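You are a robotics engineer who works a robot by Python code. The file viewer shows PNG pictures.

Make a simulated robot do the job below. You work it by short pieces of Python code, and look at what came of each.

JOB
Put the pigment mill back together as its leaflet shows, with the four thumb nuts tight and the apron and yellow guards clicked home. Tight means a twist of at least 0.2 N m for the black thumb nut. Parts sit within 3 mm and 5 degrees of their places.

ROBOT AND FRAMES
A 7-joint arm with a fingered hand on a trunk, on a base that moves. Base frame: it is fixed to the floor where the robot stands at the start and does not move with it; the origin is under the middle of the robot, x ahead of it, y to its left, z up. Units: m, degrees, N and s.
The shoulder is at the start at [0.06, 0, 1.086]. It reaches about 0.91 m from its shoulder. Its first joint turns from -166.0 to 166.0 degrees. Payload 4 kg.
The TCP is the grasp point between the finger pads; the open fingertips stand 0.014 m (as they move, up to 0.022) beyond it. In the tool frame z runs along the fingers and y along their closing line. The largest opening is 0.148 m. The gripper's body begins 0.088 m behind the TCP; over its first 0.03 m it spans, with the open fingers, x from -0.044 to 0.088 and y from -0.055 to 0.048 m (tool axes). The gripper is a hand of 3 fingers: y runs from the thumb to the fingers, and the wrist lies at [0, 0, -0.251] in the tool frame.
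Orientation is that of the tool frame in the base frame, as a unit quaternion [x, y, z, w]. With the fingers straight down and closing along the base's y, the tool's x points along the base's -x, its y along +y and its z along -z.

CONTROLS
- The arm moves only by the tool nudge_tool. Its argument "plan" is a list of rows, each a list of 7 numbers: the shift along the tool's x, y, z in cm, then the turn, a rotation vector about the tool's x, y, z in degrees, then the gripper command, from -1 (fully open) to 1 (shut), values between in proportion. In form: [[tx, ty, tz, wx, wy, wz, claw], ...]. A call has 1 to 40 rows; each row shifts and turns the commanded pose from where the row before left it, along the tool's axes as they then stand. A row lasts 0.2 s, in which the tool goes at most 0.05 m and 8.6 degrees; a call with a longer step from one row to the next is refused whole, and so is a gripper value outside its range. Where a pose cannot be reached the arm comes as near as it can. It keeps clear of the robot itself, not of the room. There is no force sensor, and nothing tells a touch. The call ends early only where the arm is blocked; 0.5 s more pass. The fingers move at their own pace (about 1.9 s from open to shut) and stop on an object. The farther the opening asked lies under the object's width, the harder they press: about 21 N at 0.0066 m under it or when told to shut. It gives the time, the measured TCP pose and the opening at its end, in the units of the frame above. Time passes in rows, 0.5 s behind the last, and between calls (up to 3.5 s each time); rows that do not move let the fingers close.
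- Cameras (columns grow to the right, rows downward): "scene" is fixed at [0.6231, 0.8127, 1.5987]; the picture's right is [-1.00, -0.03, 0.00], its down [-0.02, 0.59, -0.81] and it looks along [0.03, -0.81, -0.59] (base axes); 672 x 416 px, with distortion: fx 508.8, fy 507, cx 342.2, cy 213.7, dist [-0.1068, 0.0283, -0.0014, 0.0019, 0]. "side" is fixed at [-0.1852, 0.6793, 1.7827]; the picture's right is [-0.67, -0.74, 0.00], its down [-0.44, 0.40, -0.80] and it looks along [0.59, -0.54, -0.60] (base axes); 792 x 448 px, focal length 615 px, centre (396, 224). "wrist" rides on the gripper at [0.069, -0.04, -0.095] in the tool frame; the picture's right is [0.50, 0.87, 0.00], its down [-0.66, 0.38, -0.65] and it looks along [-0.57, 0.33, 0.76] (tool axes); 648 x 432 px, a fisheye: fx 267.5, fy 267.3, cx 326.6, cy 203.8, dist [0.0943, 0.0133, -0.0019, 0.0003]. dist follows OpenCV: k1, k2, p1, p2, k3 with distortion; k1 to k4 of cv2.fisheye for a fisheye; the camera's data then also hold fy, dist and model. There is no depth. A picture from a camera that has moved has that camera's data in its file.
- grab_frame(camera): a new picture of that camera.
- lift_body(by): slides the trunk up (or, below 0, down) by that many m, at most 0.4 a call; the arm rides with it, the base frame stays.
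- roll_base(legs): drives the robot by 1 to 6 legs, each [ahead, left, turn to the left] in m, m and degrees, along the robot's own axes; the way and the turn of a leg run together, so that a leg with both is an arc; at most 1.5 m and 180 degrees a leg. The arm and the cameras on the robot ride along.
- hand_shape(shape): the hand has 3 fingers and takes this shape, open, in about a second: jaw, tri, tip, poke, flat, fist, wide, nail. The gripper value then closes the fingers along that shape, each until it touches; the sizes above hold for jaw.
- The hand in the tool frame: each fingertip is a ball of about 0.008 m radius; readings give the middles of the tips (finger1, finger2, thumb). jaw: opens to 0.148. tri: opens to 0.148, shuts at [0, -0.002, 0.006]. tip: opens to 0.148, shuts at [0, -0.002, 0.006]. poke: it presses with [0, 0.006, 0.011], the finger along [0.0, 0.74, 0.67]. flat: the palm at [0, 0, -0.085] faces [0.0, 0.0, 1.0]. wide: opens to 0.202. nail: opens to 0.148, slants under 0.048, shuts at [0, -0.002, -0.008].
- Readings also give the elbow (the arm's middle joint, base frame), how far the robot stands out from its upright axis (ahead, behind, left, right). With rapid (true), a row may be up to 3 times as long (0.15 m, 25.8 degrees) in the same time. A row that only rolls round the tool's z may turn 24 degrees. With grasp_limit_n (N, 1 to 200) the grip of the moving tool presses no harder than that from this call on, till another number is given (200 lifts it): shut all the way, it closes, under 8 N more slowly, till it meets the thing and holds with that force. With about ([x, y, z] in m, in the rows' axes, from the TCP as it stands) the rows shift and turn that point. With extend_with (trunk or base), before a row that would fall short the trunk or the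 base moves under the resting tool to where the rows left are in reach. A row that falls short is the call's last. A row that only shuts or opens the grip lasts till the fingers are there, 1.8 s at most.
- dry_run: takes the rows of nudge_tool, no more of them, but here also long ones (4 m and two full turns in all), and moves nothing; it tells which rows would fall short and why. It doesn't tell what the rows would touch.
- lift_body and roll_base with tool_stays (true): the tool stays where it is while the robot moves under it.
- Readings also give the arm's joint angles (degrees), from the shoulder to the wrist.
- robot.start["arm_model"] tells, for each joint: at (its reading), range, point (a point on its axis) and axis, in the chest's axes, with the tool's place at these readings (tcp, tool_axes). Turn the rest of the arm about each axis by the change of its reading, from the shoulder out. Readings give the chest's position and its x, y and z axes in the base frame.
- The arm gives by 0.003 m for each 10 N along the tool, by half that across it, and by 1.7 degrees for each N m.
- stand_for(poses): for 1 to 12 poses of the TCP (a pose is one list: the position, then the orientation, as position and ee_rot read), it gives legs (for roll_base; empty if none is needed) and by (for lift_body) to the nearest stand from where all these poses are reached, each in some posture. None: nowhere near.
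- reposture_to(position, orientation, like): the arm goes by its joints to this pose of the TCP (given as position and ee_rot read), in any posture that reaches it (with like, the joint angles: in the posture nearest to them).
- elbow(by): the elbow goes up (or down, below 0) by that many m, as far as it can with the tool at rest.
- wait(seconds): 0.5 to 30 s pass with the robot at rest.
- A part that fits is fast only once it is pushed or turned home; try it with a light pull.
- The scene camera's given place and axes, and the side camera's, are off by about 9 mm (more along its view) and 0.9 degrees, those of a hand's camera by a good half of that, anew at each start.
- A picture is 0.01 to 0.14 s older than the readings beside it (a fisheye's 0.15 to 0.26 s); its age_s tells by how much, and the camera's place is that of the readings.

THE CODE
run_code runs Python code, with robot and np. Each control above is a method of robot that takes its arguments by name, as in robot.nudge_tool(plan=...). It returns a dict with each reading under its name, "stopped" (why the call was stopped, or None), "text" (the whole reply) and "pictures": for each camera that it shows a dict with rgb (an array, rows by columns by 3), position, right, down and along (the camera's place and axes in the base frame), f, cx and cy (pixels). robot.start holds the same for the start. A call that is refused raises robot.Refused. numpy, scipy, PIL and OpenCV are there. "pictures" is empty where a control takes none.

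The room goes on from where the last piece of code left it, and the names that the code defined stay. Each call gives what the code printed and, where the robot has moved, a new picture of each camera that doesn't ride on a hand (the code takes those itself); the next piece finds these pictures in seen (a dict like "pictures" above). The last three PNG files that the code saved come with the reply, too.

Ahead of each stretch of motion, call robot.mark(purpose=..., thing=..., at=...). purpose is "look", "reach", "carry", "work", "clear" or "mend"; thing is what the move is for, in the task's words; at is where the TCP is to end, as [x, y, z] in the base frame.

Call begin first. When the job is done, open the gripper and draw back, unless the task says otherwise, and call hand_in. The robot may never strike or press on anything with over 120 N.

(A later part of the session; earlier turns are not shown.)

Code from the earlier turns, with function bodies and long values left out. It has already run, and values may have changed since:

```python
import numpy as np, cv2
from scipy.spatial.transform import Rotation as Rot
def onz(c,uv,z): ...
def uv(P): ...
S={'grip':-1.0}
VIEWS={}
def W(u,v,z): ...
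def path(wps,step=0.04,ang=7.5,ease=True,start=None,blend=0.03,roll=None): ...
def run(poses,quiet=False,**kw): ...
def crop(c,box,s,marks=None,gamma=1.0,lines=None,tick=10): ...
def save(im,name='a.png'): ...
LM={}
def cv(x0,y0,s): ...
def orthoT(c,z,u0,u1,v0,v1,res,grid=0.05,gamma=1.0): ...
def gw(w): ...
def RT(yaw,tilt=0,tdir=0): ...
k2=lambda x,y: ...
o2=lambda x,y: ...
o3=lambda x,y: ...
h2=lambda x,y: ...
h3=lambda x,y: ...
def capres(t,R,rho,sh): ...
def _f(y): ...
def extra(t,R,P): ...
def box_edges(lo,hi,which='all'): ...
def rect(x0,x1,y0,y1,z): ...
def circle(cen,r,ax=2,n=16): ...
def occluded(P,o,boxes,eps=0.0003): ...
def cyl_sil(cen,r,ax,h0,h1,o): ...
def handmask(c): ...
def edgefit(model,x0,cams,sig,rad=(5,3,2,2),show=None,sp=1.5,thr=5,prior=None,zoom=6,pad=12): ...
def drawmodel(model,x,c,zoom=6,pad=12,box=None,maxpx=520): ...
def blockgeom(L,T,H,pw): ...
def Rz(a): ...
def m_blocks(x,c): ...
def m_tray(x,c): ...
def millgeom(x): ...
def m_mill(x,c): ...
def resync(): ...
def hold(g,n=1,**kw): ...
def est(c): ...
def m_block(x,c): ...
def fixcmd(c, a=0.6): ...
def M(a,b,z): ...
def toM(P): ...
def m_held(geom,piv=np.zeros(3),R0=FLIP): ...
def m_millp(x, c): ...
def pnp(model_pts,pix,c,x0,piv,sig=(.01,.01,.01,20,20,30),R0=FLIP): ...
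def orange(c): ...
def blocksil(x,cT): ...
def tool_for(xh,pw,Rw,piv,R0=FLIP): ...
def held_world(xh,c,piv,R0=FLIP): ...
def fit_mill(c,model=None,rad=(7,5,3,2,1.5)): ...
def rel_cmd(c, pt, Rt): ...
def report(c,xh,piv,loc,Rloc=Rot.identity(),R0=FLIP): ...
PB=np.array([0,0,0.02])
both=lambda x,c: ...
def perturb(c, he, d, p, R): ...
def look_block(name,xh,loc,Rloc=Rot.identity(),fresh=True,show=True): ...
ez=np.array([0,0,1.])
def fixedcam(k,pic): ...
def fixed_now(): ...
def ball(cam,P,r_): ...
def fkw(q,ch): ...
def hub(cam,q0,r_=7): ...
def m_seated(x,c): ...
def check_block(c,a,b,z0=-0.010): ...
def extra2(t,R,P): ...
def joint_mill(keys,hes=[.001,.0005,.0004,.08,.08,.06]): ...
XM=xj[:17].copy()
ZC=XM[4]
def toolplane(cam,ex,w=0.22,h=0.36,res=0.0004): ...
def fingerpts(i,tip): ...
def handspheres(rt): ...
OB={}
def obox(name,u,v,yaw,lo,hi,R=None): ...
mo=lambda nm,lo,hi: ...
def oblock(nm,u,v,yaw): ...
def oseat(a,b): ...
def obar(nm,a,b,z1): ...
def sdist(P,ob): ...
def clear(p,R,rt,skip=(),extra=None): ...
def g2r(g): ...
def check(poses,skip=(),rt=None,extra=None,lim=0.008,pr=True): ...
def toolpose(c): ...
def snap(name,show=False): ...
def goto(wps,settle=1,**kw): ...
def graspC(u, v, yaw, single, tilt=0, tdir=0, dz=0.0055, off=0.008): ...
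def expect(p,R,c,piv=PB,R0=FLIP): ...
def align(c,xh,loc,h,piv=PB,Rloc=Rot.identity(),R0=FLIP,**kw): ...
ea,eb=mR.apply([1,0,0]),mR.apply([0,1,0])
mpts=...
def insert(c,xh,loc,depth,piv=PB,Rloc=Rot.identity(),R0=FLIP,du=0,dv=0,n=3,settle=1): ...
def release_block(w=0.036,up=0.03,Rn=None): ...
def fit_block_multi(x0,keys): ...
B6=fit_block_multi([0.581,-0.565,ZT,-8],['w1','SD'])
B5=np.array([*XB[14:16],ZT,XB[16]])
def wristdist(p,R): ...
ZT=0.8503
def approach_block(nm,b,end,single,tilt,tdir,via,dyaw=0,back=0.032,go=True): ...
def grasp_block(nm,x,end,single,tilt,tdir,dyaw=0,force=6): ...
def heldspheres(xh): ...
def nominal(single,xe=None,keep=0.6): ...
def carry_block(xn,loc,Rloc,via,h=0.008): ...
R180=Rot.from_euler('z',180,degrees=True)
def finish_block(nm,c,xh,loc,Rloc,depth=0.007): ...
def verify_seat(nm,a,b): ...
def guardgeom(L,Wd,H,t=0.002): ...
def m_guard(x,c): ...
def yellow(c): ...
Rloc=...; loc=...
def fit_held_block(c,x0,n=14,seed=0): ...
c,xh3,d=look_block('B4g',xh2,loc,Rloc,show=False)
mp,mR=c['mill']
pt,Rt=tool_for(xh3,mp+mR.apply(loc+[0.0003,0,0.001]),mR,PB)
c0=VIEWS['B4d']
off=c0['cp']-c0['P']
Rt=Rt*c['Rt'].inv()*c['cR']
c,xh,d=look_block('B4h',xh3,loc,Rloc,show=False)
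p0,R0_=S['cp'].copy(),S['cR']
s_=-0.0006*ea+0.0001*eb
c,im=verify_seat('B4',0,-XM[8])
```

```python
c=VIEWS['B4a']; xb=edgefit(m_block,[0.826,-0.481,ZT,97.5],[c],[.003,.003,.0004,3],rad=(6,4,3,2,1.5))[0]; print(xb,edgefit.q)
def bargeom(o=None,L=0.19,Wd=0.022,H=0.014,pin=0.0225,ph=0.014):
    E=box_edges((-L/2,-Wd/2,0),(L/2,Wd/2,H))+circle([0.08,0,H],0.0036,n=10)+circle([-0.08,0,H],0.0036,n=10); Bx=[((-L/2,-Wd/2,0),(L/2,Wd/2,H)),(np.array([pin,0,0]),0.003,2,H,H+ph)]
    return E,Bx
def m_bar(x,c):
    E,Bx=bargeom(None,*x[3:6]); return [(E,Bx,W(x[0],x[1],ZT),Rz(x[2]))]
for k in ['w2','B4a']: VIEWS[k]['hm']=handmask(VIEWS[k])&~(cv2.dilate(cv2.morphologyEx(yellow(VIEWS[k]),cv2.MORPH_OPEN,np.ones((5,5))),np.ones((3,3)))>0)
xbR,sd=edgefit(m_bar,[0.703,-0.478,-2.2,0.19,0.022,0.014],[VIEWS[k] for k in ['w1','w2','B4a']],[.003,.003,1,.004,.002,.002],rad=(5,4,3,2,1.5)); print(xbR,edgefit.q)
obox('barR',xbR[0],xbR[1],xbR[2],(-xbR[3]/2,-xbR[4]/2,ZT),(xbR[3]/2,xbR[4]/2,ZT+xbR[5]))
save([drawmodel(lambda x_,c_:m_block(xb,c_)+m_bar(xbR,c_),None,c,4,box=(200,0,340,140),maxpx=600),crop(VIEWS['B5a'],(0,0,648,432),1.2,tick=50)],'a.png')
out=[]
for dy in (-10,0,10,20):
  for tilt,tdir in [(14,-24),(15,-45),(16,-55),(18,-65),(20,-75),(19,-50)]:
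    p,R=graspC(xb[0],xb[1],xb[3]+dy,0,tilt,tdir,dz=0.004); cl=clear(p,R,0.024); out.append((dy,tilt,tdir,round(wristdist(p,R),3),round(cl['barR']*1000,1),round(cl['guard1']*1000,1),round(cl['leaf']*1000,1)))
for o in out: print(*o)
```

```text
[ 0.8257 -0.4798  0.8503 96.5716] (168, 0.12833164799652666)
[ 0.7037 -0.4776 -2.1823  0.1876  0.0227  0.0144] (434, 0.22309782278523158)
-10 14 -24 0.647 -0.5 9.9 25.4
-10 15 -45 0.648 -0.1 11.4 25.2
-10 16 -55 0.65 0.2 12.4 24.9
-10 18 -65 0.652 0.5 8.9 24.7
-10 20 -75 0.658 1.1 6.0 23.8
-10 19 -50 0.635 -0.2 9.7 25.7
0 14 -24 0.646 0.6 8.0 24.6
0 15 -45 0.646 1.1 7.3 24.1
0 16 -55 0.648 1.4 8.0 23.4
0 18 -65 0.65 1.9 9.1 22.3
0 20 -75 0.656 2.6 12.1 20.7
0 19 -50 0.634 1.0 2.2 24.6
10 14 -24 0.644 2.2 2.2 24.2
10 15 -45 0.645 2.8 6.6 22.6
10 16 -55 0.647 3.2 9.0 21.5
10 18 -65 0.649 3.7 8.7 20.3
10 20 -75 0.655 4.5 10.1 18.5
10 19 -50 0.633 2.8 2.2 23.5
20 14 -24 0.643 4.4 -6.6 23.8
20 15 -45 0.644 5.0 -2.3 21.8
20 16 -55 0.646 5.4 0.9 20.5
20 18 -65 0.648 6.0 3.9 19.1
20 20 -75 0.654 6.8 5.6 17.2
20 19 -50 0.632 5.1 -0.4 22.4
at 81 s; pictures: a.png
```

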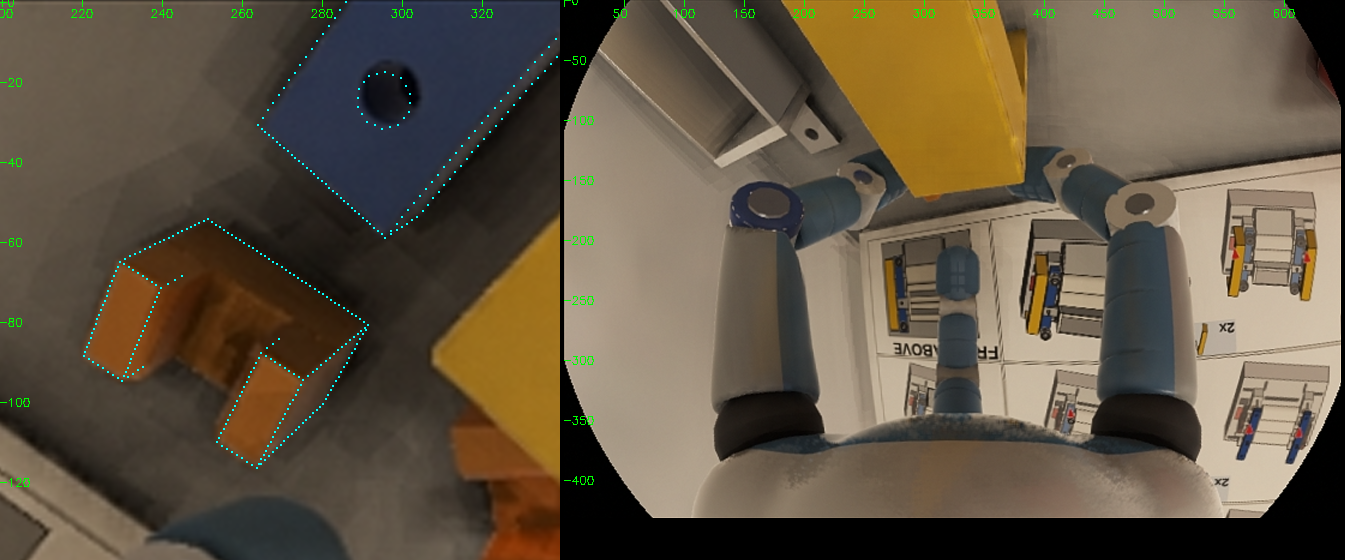

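```python
x=np.array([0.8263,-0.4802,ZT,96.8])
def grasp_block(nm,x,end,single,tilt,tdir,dyaw=0,force=6,dz=0.0045,w=0.036):
    pg,Rg=graspC(x[0],x[1],x[3]+end+dyaw,single,tilt,tdir,dz=dz)
    ps=path([(pg-Rg.apply([0,0,0.018]),Rg,gw(w)),(pg,Rg,gw(w))],step=0.013,blend=0.01); check(ps,skip=[nm,'table'])
    run(ps,quiet=True); hold(1,1,grasp_limit_n=force)
    c=snap(nm+'b'); print(np.round(c['tips']*1000,1).tolist()); OB.pop(nm,None)
    xe=expect(W(x[0],x[1],ZT),Rz(x[3]+end),c); print('expected',xe[:3]*1000,xe[3:]); return c,xe
c,xe=grasp_block('B5',x,0,0,17,-50,dyaw=5,dz=0.0055,w=0.033)
xn=nominal(0,xe,0.9); print(xn); loc=np.array([XM[12],XM[8],ZC]); Rloc=R180
if S['r']['width']>0.006 and carry_block(xn,loc,Rloc,[(S['cp']+0.04*ez,0.0),(W(0.81,-0.45,0.985),0.1),(W(0.70,-0.29,1.045),0.7)],h=0.01):
    c,xh,d=look_block('B5c',xn,loc,Rloc)
```

```text
clearance mm {'barR': (1.5, 3), 'guard1': (3.3, 3)}
t 83.9 stop None p [ 0.92   -0.2314  0.8728] err mm [-0.4  1.1 -1. ] deg [-0.1  -0.04 -0.29] w 0.0138 q [7.5, 71.0, -39.0, 42.6, 32.3, 58.8, -72.8] trunk [-0.521, 0.069]
[[12.9, 7.1, 4.6], [-11.4, 6.3, 6.4], [0.2, -13.0, 4.6]]
expected [-6.8955 -4.3557  5.6768] [ -21.864     6.0502 -143.8875]
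[  -0.0078   -0.0045    0.0045   -2.7389   10.2214 -149.697 ]
clearance mm {'cheekL': (7.0, 13)}
dry: every row is in reach
fingertips at the last pose, as now bent (base frame): [[0.605, -0.001, 0.988], [0.623, 0.015, 0.988], [0.629, -0.006, 0.986]]
t 87.8 stop None p [0.6192 0.0024 0.9926] err mm [ 0.3  0.4 -0.5] deg [-0.1   0.08 -0.16] w 0.0138 q [-17.8, 18.3, -22.4, 108.0, 17.6, 56.7, -132.6] trunk [-0.521, 0.069]
held [-6.8626 -3.0533  5.3364] [ -20.7288    1.0174 -148.3883] (90, 0.12416771634454955) miss 0.0 spread [0. 0. 0. 0. 0. 0.]
tips in block [[21.3, 1.2, 15.1], [1.9, -10.9, 21.2], [1.1, 12.2, 19.4]]
mill [ 0.3382 -0.8549] 0.008528989419390287 0.030740704854890045 [-0.0248 -0.1543] (369, 0.15888303765411235)
part vs seat mm [-6.45  2.55  9.27] deg [ 3.1  14.84  0.33]
tips [[12.7, 6.8, 4.6], [-11.0, 7.2, 4.6], [0.2, -13.0, 4.6]]
at 88 s; pictures: scene, side, a.png
```

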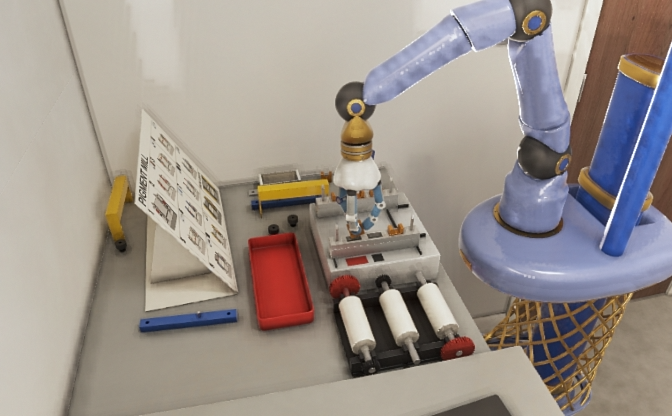

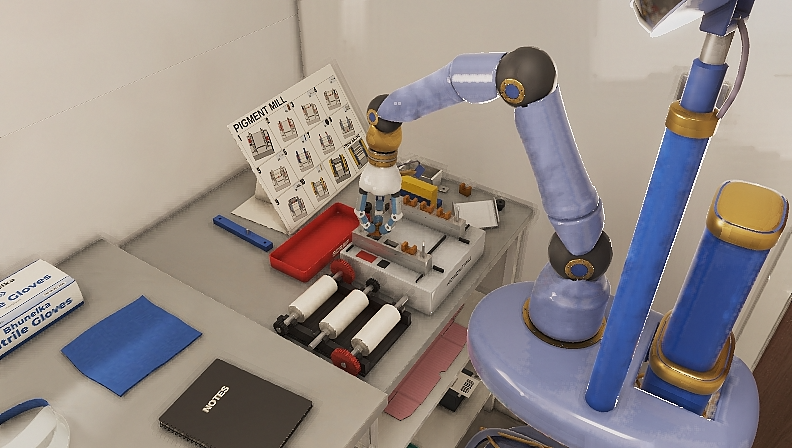

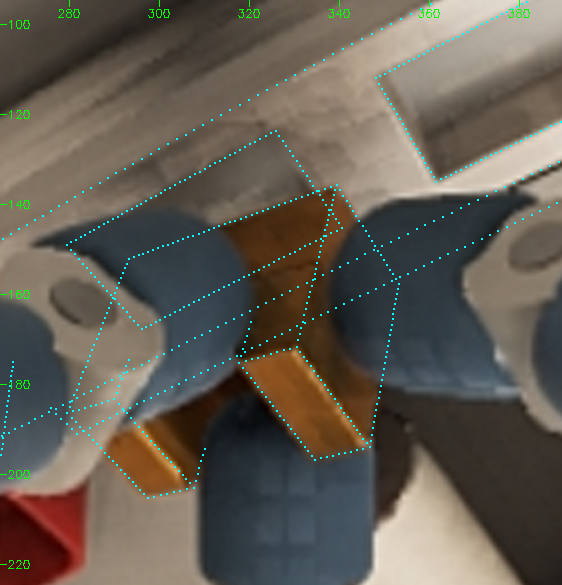

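```python
XM[13]=0.0311
c,xh,ok=finish_block('B5',c,xh,loc,Rloc,depth=0.0045)
```

```text
held [-6.4782 -3.5133  4.5345] [ -20.1671    0.5067 -147.9749] (88, 0.1216310150282367) miss 0.0 spread [0. 0. 0. 0. 0. 0.]
tips in block [[21.1, 0.8, 14.5], [2.4, -11.0, 20.2], [0.7, 11.5, 18.9]]
mill [-0.9555 -0.417 ] -0.06997811752878902 0.19682039875314436 [-0.0134 -0.1444] (340, 0.17368040590025102)
part vs seat mm [ 0.78 -0.75  2.85] deg [ 0.28 -0.19 -0.01]
tips [[12.7, 6.8, 4.6], [-10.1, 7.2, 4.6], [0.2, -13.0, 4.6]]
t 91.0 stop None p [0.6187 0.0014 0.9767] err mm [ 0.1 -0.2 -0.5] deg [ 0.1  -0.05  0.15] w 0.0137 q [-21.1, 10.7, -21.8, 122.7, 15.1, 33.4, -131.6] trunk [-0.521, 0.069]
dz 0.03773907613624505 dz before -0.24267994590543296
at 91 s; pictures: scene, side, a.png
```

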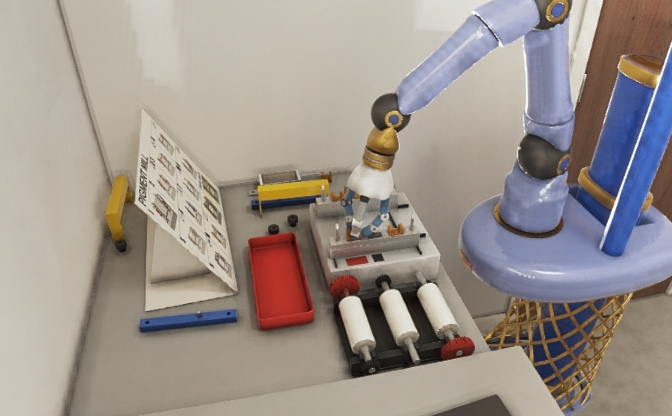

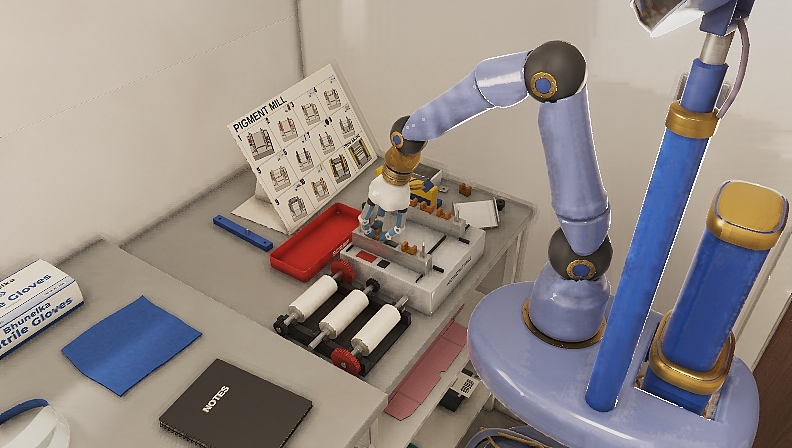

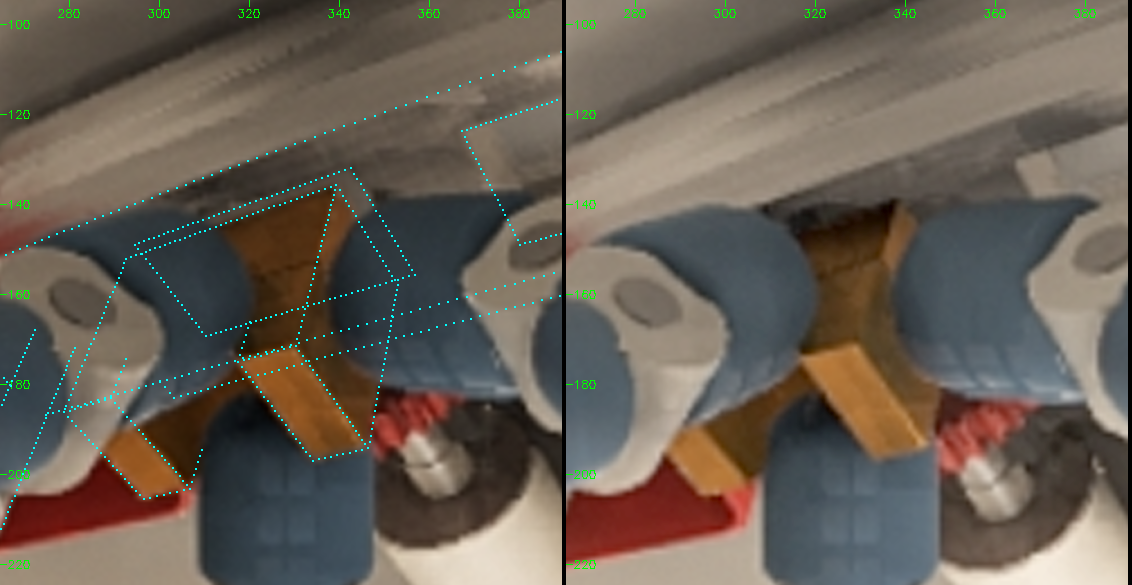

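```python
release_block(w=0.028,Rn=RT(20,6,-20),up=0.048); c,im=verify_seat('B5',XM[12],XM[8]); save(im,'b.png')
c=VIEWS['B5a']; print('wall',uv(onz(c,cv(0,0,1.2)(np.array([740,860])-564,np.array([120,230])).T,ZT)))
for dy in (0,-10,-15,-20):
  for tilt in (10,14,18):
    p,R=graspC(B6[0],B6[1],B6[3]+dy,1,tilt,-90,dz=0.006); cl=clear(p,R,0.025); print(dy,tilt,{k:round(float(v)*1000,1) for k,v in cl.items() if v<0.012 and k!='B6'})
save([orthoT(VIEWS['B4a'],ZT,0.62,0.9,-0.66,-0.5,0.0005,0.02),orthoT(VIEWS['B5a'],ZT,0.62,0.9,-0.66,-0.5,0.0005,0.02),orthoT(VIEWS['w1'],ZT,0.38,0.66,-0.66,-0.5,0.0005,0.02),orthoT(VIEWS['w2'],ZT,0.62,0.9,-0.66,-0.5,0.0005,0.02)],'a.png')
```

```text
t 93.6 stop None p [0.6184 0.0024 1.0245] err mm [-0.2  0.8 -0.7] deg [-0.04 -0.32 -0.04] w 0.0482 q [-30.5, 12.3, -28.8, 110.0, 4.4, 53.6, -109.8] trunk [-0.521, 0.069]
mill [-0.6778  0.7255] 0.12325766400375282 -0.2735299925727427 [-0.0634  0.0256] (368, 0.1730977848274599)
seated [ -0.0184  -0.0168 -11.9022] [-0.0584  0.228   0.6856] (99, 0.16969168821570324)
wall [[ 0.7609 -0.5964  0.8503]
 [ 0.8822 -0.589   0.8503]]
0 10 {'table': 8.1, 'wallR': -6.2}
0 14 {'table': 6.6, 'wallR': -2.2}
0 18 {'table': 5.1, 'wallR': 2.0}
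-10 10 {'table': 8.1, 'wallR': -0.7}
-10 14 {'table': 6.6, 'wallR': 3.3}
-10 18 {'table': 5.2, 'wallR': 7.3}
-15 10 {'table': 8.2, 'wallR': 2.6}
-15 14 {'table': 6.7, 'wallR': 6.5}
-15 18 {'table': 5.3, 'wallR': 10.5}
-20 10 {'table': 8.3, 'wallR': 3.0}
-20 14 {'table': 6.9, 'wallR': 6.8}
-20 18 {'table': 5.5, 'wallR': 8.6}
at 94 s; pictures: scene, side, b.png, a.png
```

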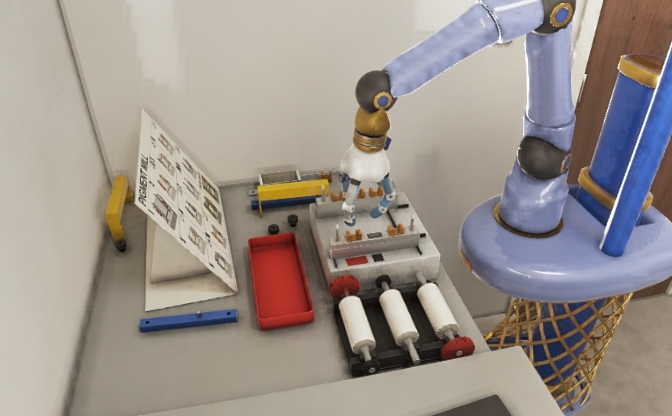

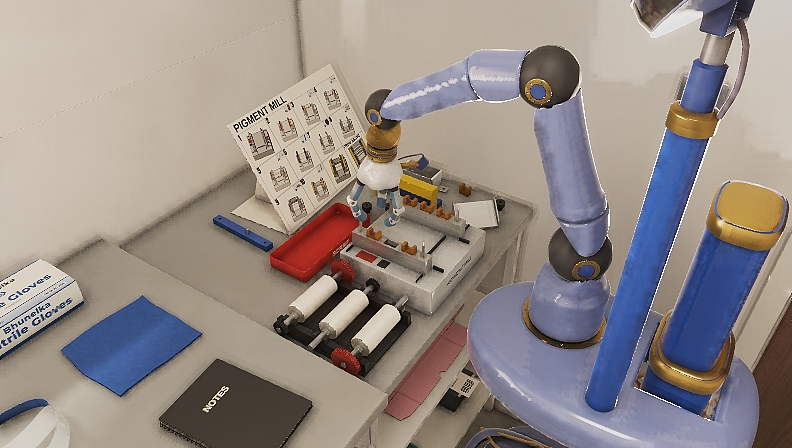

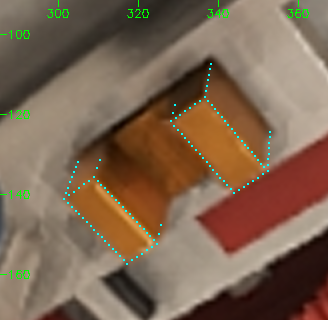

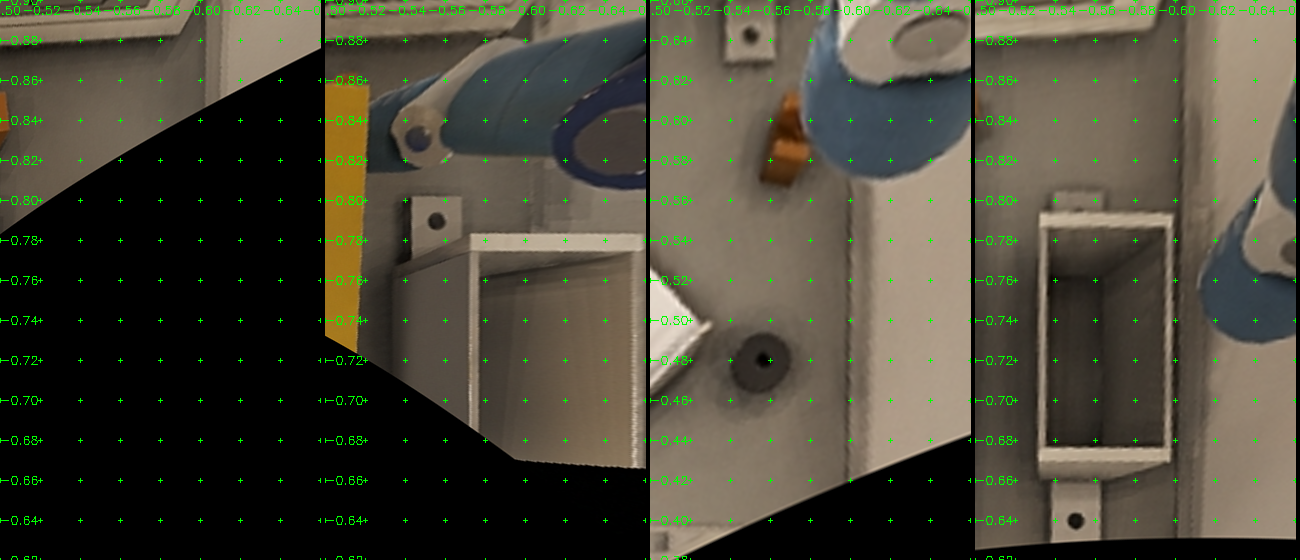

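```python
x=approach_block('B6',B6,0,1,13,-90,[(W(0.59,-0.30,1.05),0.45),(W(0.585,-0.50,1.0),0.9)],dyaw=-14)
```

```text
clearance mm {'wallR': (4.4, 13)}
dry: every row is in reach
fingertips at the last pose, as now bent (base frame): [[0.711, -0.36, 0.865], [0.752, -0.394, 0.874], [0.701, -0.412, 0.876]]
t 96.9 stop None p [ 0.7192 -0.3818  0.9087] err mm [ 0.9 -1.2 -0.2] deg [0.24 0.08 0.09] w 0.0425 q [10.8, 46.2, -40.3, 88.6, 25.0, 47.0, -89.5] trunk [-0.521, 0.069]
[  0.5798  -0.5641   0.8511 -11.889 ] (172, 0.1615597932120092)
at 97 s; pictures: scene, side, a.png
```

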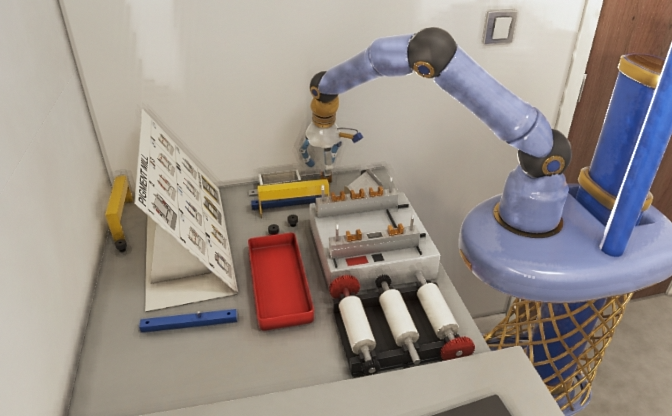

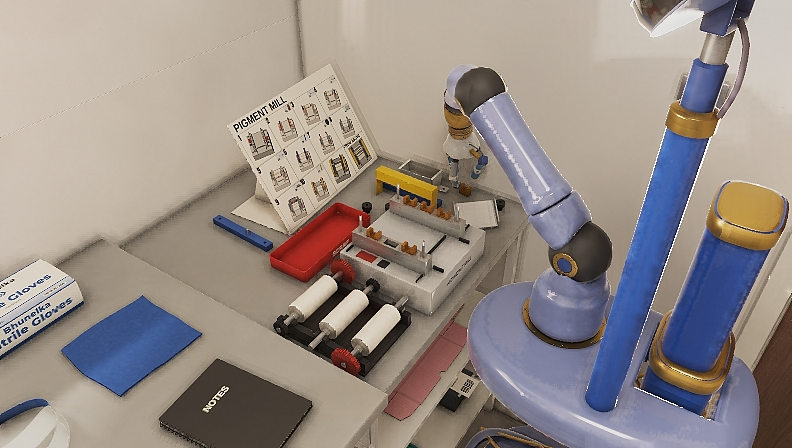

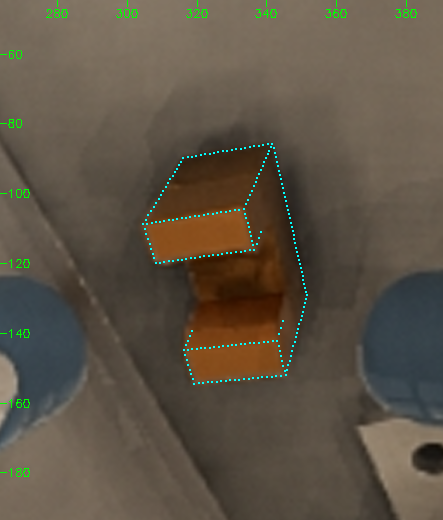

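```python
c,xe=grasp_block('B6',x,0,1,13,-90,dyaw=-13,dz=0.0052,w=0.036)
xn=nominal(1,xe,0.9); print(xn); loc=np.array([0,XM[8],ZC]); Rloc=Rot.identity()
if S['r']['width']>0.006 and carry_block(xn,loc,Rloc,[(S['cp']-S['cR'].apply([0,0,0.04]),0.0),(W(0.58,-0.50,1.0),0.1),(W(0.57,-0.36,1.05),0.6)],h=0.01):
    c,xh,d=look_block('B6c',xn+[0,0,0,0,0,-5],loc,Rloc)
```

```text
clearance mm {'wallR': (4.2, 3)}
t 99.4 stop None p [ 0.7174 -0.3869  0.8767] err mm [-0.3  0.6 -0.3] deg [-0.22 -0.18 -0.49] w 0.0087 q [12.4, 48.7, -38.1, 89.8, 26.0, 42.5, -90.8] trunk [-0.521, 0.069]
[[15.1, 9.7, 5.8], [-10.7, 7.0, 7.5], [-0.2, -12.6, 6.8]]
expected [ 6.7797 -3.7706  5.9818] [-11.2205   7.5697 -43.2254]
[  0.0078  -0.0045   0.0045 -11.0112   2.9505 -29.903 ]
clearance mm {'cheekL': (7.0, 12)}
dry: every row is in reach
fingertips at the last pose, as now bent (base frame): [[0.582, 0.009, 0.983], [0.606, 0.0, 0.985], [0.59, -0.015, 0.987]]
t 103.1 stop None p [ 0.5933 -0.0024  0.9907] err mm [ 0.8  1.1 -2.4] deg [-0.38 -0.    0.  ] w 0.0088 q [-47.0, 19.2, -42.1, 111.8, 1.5, 55.4, -53.7] trunk [-0.521, 0.069]
held [ 7.1708 -2.9397  5.4549] [ -7.4151   1.1199 -36.5458] (124, 0.18086352032553643) miss 0.0 spread [0. 0. 0. 0. 0. 0.]
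tips in block [[1.0, 11.4, 17.2], [19.5, -3.6, 20.2], [1.1, -10.5, 20.6]]
mill [0.0344 0.2425] 0.10996319775423546 -0.628532365496146 [0.1014 0.1272] (248, 0.1746668101089539)
part vs seat mm [2.64 0.12 7.52] deg [-4.4  -0.13  6.49]
tips [[13.3, 7.1, 6.8], [-10.6, 5.8, 5.3], [0.0, -10.7, 6.2]]
at 103 s; pictures: scene, side, a.png
```

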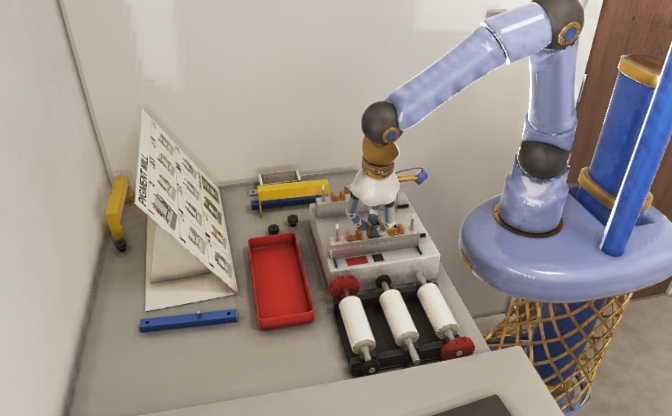

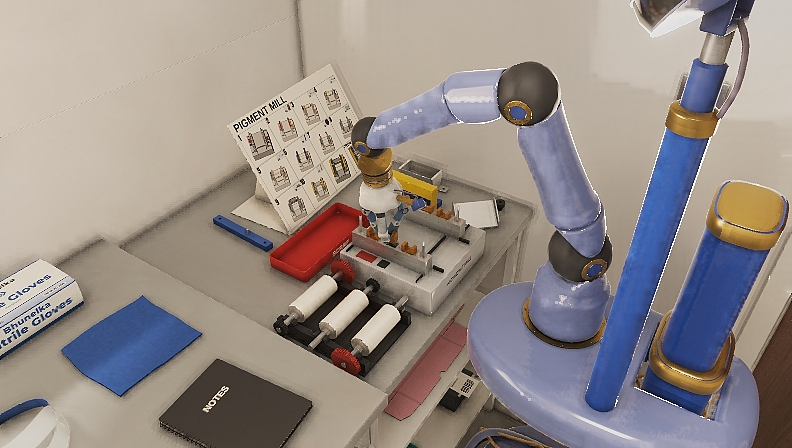

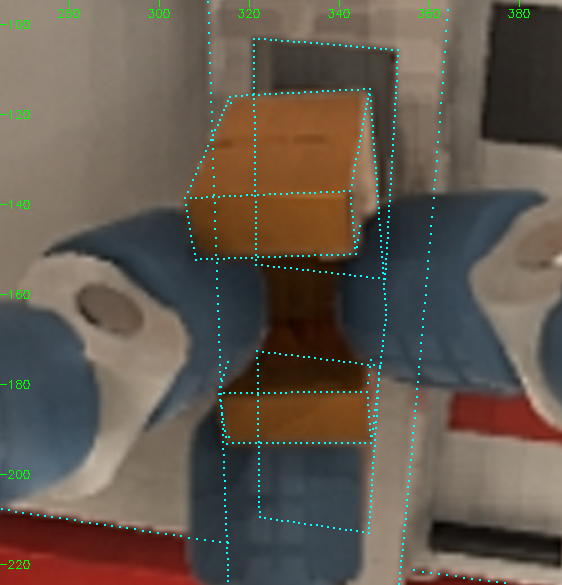

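```python
align(c,xh,loc+[0.0004,0,0],0.0012,settle=3,quiet=True)
c,xh,d=look_block('B6d',xh,loc,Rloc,show=False)
save([drawmodel(both,xh,c,9,box=(298,103,360,160),maxpx=800),crop(c,(298,103,360,160),9,gamma=0.75)],'a.png')
```

```text
held [ 6.8057 -2.7973  5.9329] [ -7.2553   1.5284 -36.4803] (124, 0.18622273197055794) miss 59.0 spread [0. 0. 0. 0. 0. 0.]
tips in block [[0.7, 11.6, 17.6], [19.1, -3.4, 20.8], [0.8, -10.4, 21.0]]
mill [0.0887 1.0698] 0.20754116841078218 0.13593349226485457 [0.1146 0.1106] (271, 0.15769413875126415)
part vs seat mm [ 0.6  -0.97 -0.18] deg [-0.03  0.26 -0.4 ]
tips [[13.3, 7.1, 6.8], [-10.6, 5.8, 5.3], [0.0, -10.7, 6.2]]
at 104 s; pictures: scene, side, a.png
```

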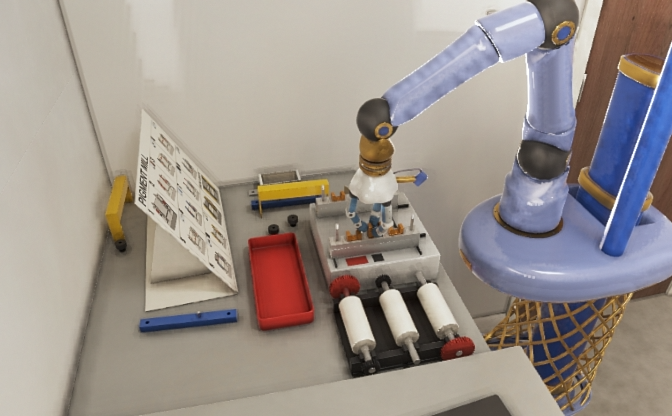

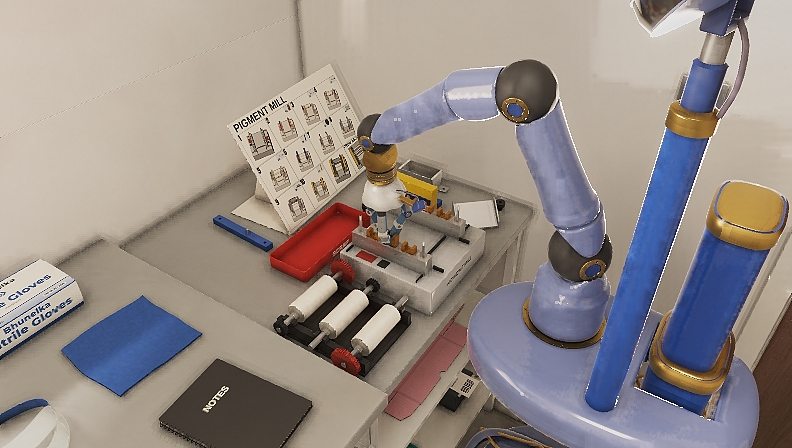

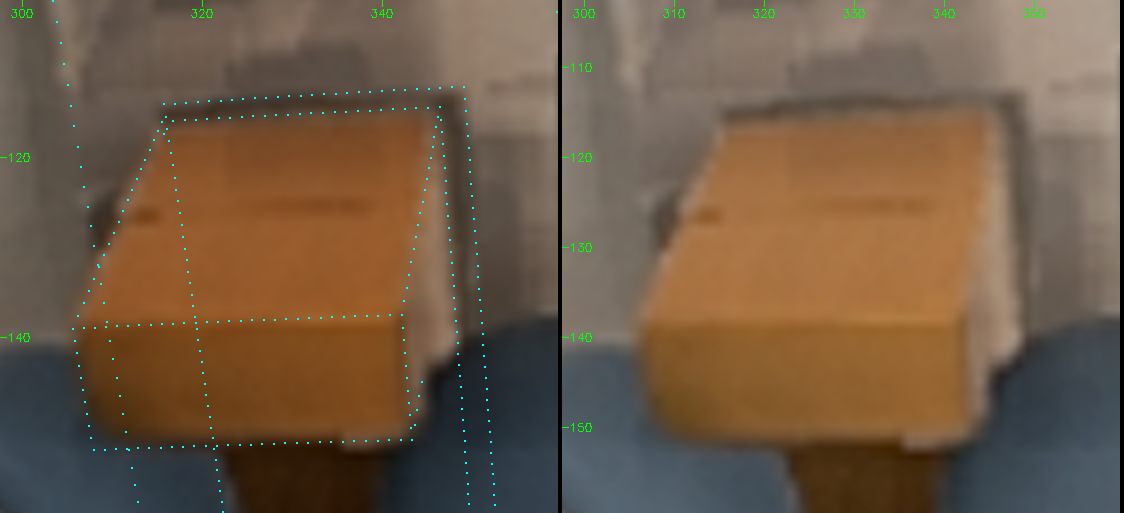

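```python
p0,R0_=S['cp'].copy(),S['cR']; s_=0.00075*eb
run([(p0+s_+0.0005*ez,R0_,1),(p0+s_,R0_,1),(p0-0.001*ez+s_,R0_,1),(p0-0.003*ez+s_,R0_,1),(p0-0.0048*ez+s_,R0_,1),(p0-0.0048*ez+s_,R0_,1),(p0-0.0048*ez+s_,R0_,1)])
c2=snap('B6e'); print((c2['P']-c2['cp'])*1000,(c['P']-c['cp'])*1000)
save([crop(k,(290,100,365,200),5.5,gamma=0.75) for k in (c,c2)],'a.png')
```

```text
t 105.9 stop None p [ 0.5924 -0.0055  0.9815] err mm [ 1.4  0.7 -0.5] deg [-0.24 -0.02 -0.23] w 0.0093 q [-43.3, 19.6, -41.5, 112.6, 7.2, 54.5, -53.6] trunk [-0.521, 0.069]
[ 0.7925  0.5671 -0.3826] [ 0.6757  1.2463 -2.0277]
at 106 s; pictures: scene, side, a.png
```

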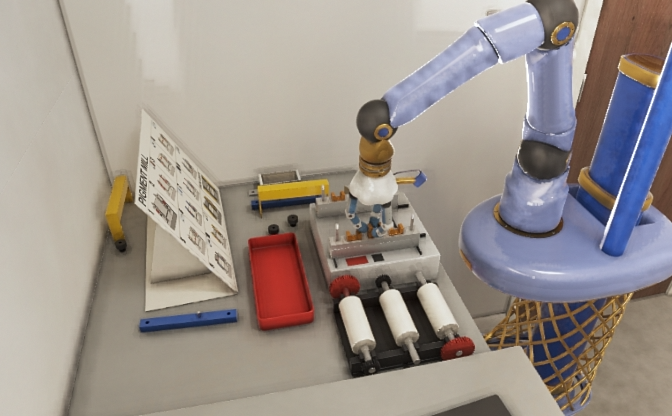

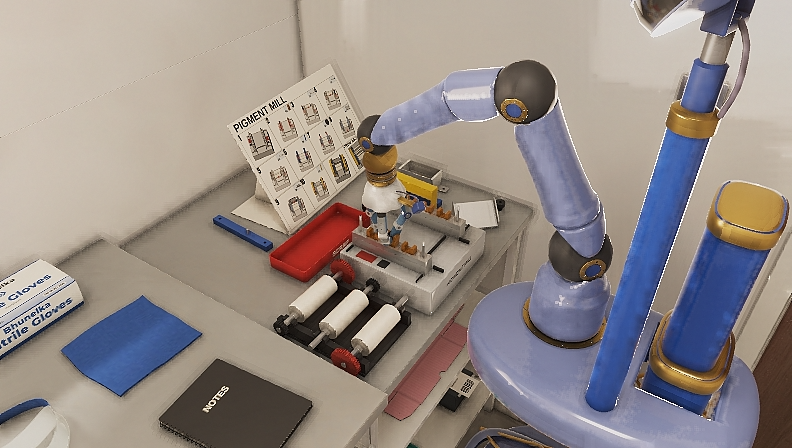

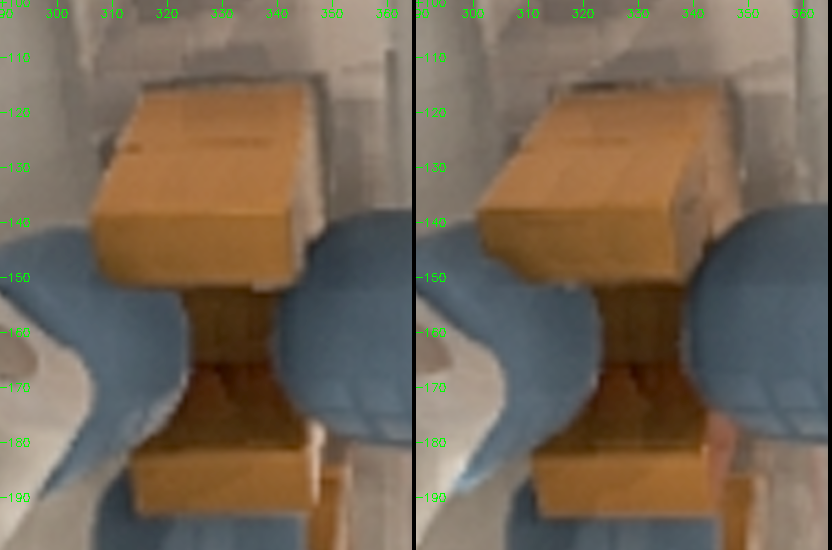

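```python
c,xh2,d=look_block('B6e',xh+[0,-0.001,0,-5,0,-3],loc,Rloc,fresh=False,show=False)
def corners(c,xh):
    p,R=held_world(xh,c,PB); mp,mR=c['mill']; print(np.round((mR.inv().apply(p+R.apply([[a,b,0] for a in(-.015,.015) for b in(-.008,.008)])-mp)-loc)*1000,2))
corners(c,xh2); corners(VIEWS['B6d'],xh)
save([drawmodel(both,xh2,c,5,box=(285,95,370,215),maxpx=800),drawmodel(m_millp,c['xm'],c,1.5,box=(0,0,648,300),maxpx=900)],'a.png')
```

```text
held [ 6.9354 -4.3472  5.272 ] [-14.7399   3.9827 -38.8674] (130, 0.19474995846747706) miss 59.0 spread [0.3 0.1 0.6 1.1 0.3 0.3]
tips in block [[2.5, 12.5, 16.8], [19.8, -4.1, 20.6], [1.6, -8.9, 21.3]]
mill [-0.306  0.77 ] 0.11280825460287369 -0.4781944657911443 [0.1721 0.1898] (251, 0.11338743688797988)
part vs seat mm [-0.32  1.06 -1.79] deg [7.74 0.33 2.17]
tips [[13.1, 7.2, 5.1], [-11.1, 4.9, 5.4], [0.1, -10.3, 6.3]]
[[-15.01  -7.44  -2.82]
 [-15.61   8.41  -0.66]
 [ 14.97  -6.29  -2.92]
 [ 14.37   9.55  -0.76]]
[[-14.46  -8.87  -0.11]
 [-14.35   7.13  -0.12]
 [ 15.54  -9.07  -0.25]
 [ 15.65   6.93  -0.26]]
at 106 s; pictures: a.png
```

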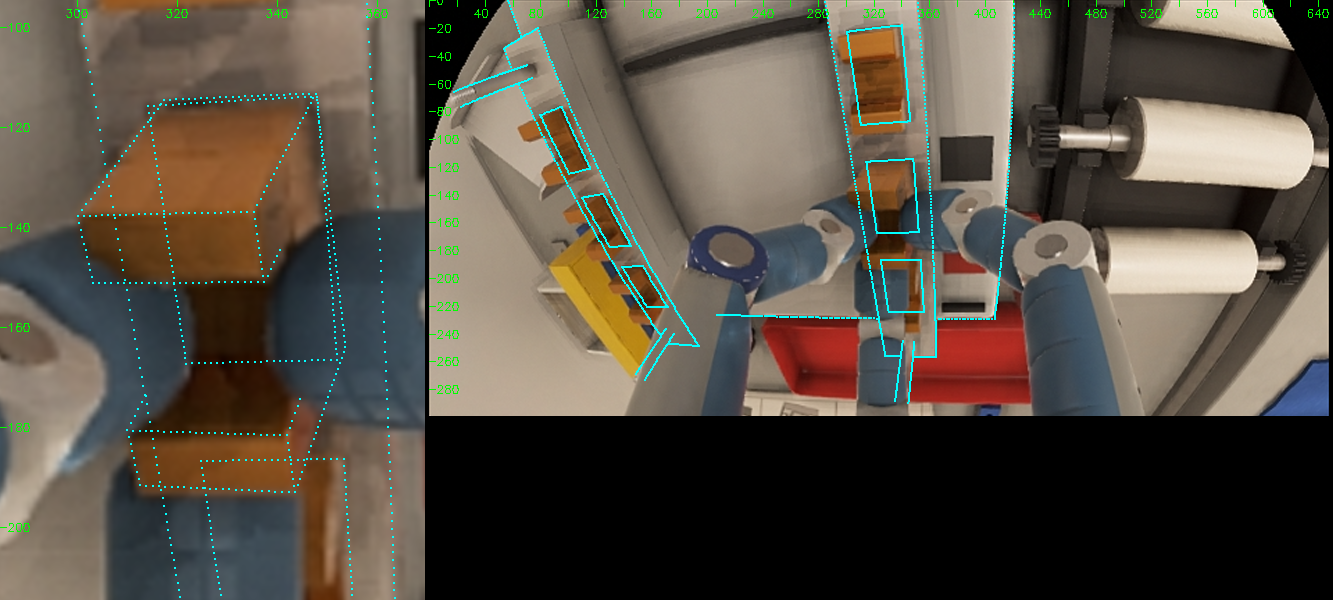

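```python
robot.mark(purpose='mend',thing='bearing block',at=list(S['cp']))
mp,mR=c['mill']; pt,Rt=tool_for(xh2,mp+mR.apply(loc+[-0.0002,0,0.0003]),mR*Rot.from_euler('x',3,degrees=True),PB)
c0=VIEWS['B6d']; off=c0['cp']-c0['P']; Rt=Rt*c['Rt'].inv()*c['cR']
run([(S['cp']+0.003*ez,S['cR'],1),(pt+off,Rt,1)]+[(pt+off,Rt,1)]*3)
c,xh,d=look_block('B6g',xh2,loc,Rloc,show=False); corners(c,xh)
save([drawmodel(both,xh,c,6,box=(292,103,362,200),maxpx=800),crop(c,(292,103,362,200),6,gamma=0.75)],'a.png')
```

```text
t 107.0 stop None p [ 0.5909 -0.0047  0.9841] err mm [ 0.   1.5 -1.8] deg [-0.04  0.05 -0.3 ] w 0.0088 q [-47.1, 20.6, -43.0, 112.0, 3.2, 55.3, -46.5] trunk [-0.521, 0.069]
held [ 9.1285 -3.1008  3.7792] [-17.2693   4.6977 -41.2238] (126, 0.2104233816711203) miss 69.0 spread [0.9 0.2 0.7 3.8 2.5 1.5]
tips in block [[4.1, 9.8, 14.4], [20.9, -7.2, 19.2], [1.4, -12.1, 21.3]]
mill [-0.4062  0.348 ] 0.10754706481166065 0.09200681426486083 [0.0992 0.264 ] (265, 0.1510471076606017)
part vs seat mm [-1.23  3.96  1.37] deg [ 5.9  -0.03  2.32]
tips [[13.3, 7.9, 6.1], [-11.0, 5.8, 6.1], [0.2, -11.1, 6.1]]
[[-15.9   -4.6    0.51]
 [-16.54  11.3    2.16]
 [ 14.08  -3.39   0.59]
 [ 13.43  12.51   2.24]]
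at 107 s; pictures: scene, side, a.png
```

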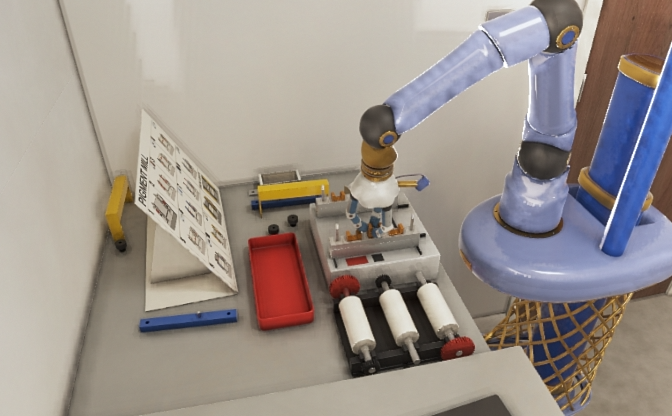

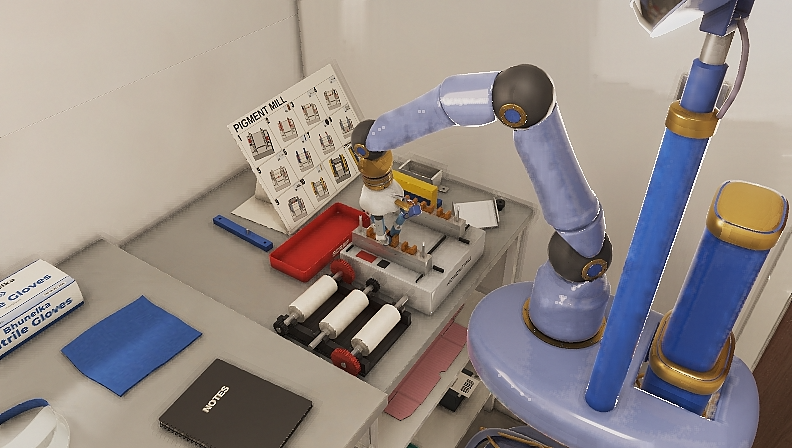

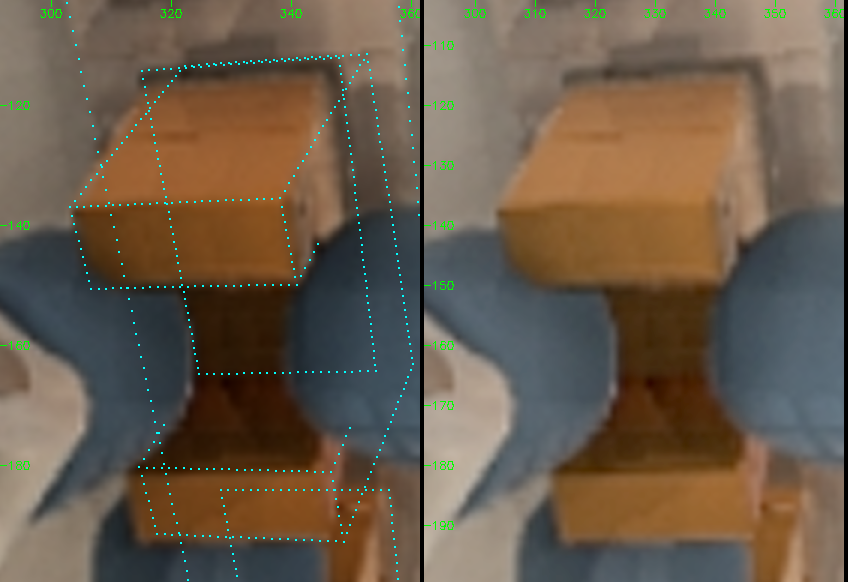

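```python
kk=lambda x,y:cv(292,103,6)(x-424,y)
xs,e=pnp(mpts,[kk(*q) for q in [(571,84),(746,73),(496,208),(712,198),(722,283),(552,474),(749,476),(560,541),(753,543)]],c,xh2,PB); print(xs,e); corners(c,xs)
xh=fit_held_block(c,xs,n=1); corners(c,xh); report(c,xh,PB,loc)
save(drawmodel(both,xh,c,6,box=(292,103,362,200),maxpx=800),'a.png')
```

```text
[  0.0071  -0.0033   0.0054  -9.8098  -0.334  -38.1846] 0.980614865609823
[[-13.96  -8.64  -0.35]
 [-13.78   7.34  -1.08]
 [ 16.01  -8.93   0.99]
 [ 16.19   7.05   0.26]]
held [ 7.3176 -3.4551  5.2074] [ -9.1496  -0.689  -37.9561] (129, 0.20437046487305766) miss 91.0 spread [0. 0. 0. 0. 0. 0.]
tips in block [[2.2, 12.4, 17.2], [20.1, -4.2, 18.4], [0.9, -10.4, 20.6]]
[[-14.23  -8.74  -0.06]
 [-13.98   7.23  -0.99]
 [ 15.73  -9.14   1.36]
 [ 15.99   6.84   0.43]]
part vs seat mm [ 0.88 -0.95  0.19] deg [-3.35 -2.68 -0.83]
at 107 s; pictures: a.png
```

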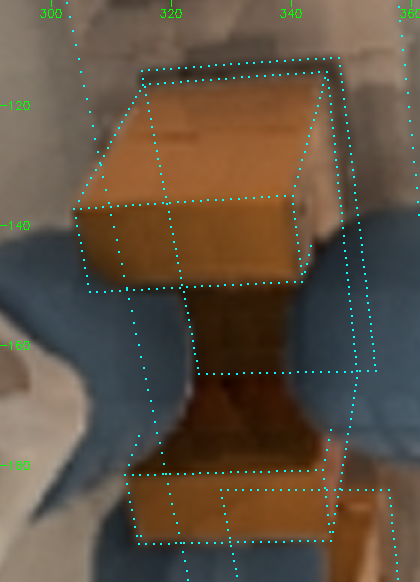

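```python
p0,R0_=S['cp'].copy(),S['cR']; s_=-0.001*ea+0.0008*eb
run([(p0+s_,R0_,1),(p0+s_-0.0003*ez,R0_,1),(p0-0.0015*ez+s_,R0_,1),(p0-0.003*ez+s_,R0_,1),(p0-0.0045*ez+s_,R0_,1),(p0-0.0045*ez+s_,R0_,1),(p0-0.0045*ez+s_,R0_,1)])
c2=snap('B6h'); print((c2['P']-c2['cp'])*1000,(c['P']-c['cp'])*1000)
save([crop(k,(290,100,365,200),5.5,gamma=0.75) for k in (c,c2)],'a.png')
```

```text
t 108.5 stop None p [ 0.5887 -0.0039  0.9794] err mm [-1.   1.8 -2. ] deg [-0.04  0.05 -0.3 ] w 0.0088 q [-46.9, 20.9, -42.7, 112.4, 3.4, 54.6, -46.6] trunk [-0.521, 0.069]
[ 0.0345  1.3794 -1.4163] [ 0.5348  1.1221 -1.5579]
at 109 s; pictures: scene, side, a.png
```

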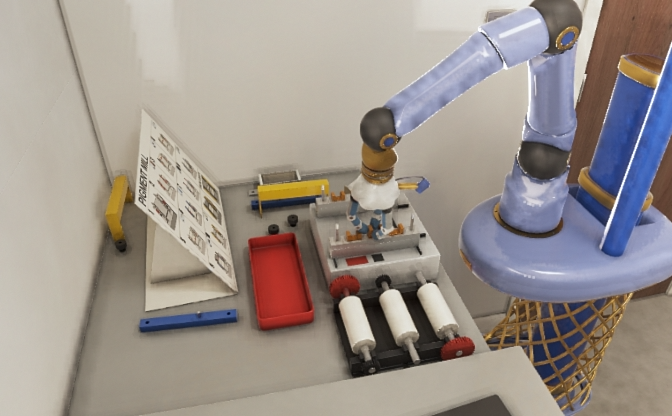

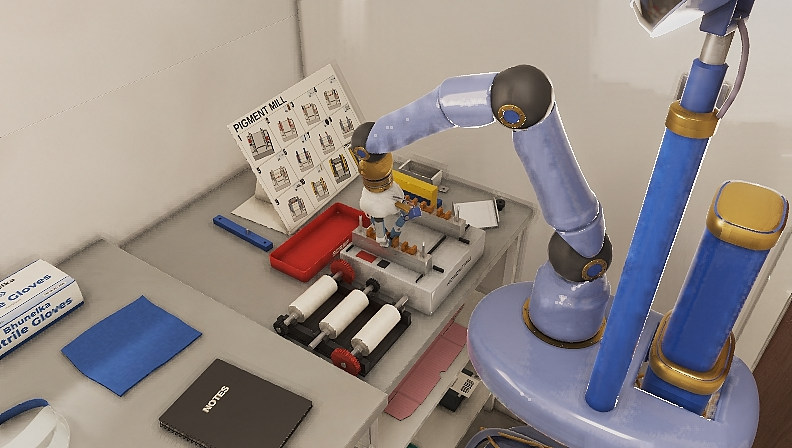

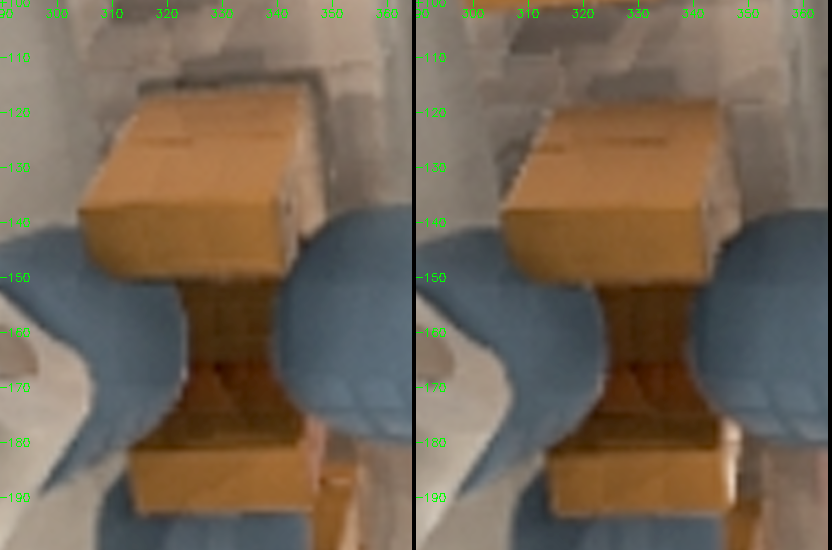

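```python
release_block(w=0.021,Rn=RT(-35),up=0.05); c,im=verify_seat('B6',0,XM[8])
save([im,orthoT(c,0.886,0.44,0.70,-0.12,0.14,0.0004,0.02),orthoT(VIEWS['b2d'],0.886,0.44,0.70,-0.12,0.14,0.0004,0.02)],'a.png')
print(uv(LM['gearN']['P']),uv(LM['gearF']['P']))
```

```text
t 111.1 stop None p [ 0.5891 -0.0053  1.0296] err mm [-0.6  0.4 -1.8] deg [-0.11  0.02 -0.18] w 0.0458 q [-40.4, 12.7, -41.1, 110.2, 9.5, 60.5, -59.4] trunk [-0.521, 0.069]
mill [-0.6117  0.3664] 0.05933702443642719 -0.0951200137125415 [0.1207 0.1061] (251, 0.13013469191694862)
seated [  0.0031   0.0488 -12.7794] [ 0.2735  0.0422 -0.1387] (97, 0.14812016117127236)
[0.4852 0.1183 0.8898] [0.6441 0.1165 0.8916]
at 111 s; pictures: scene, side, a.png
```

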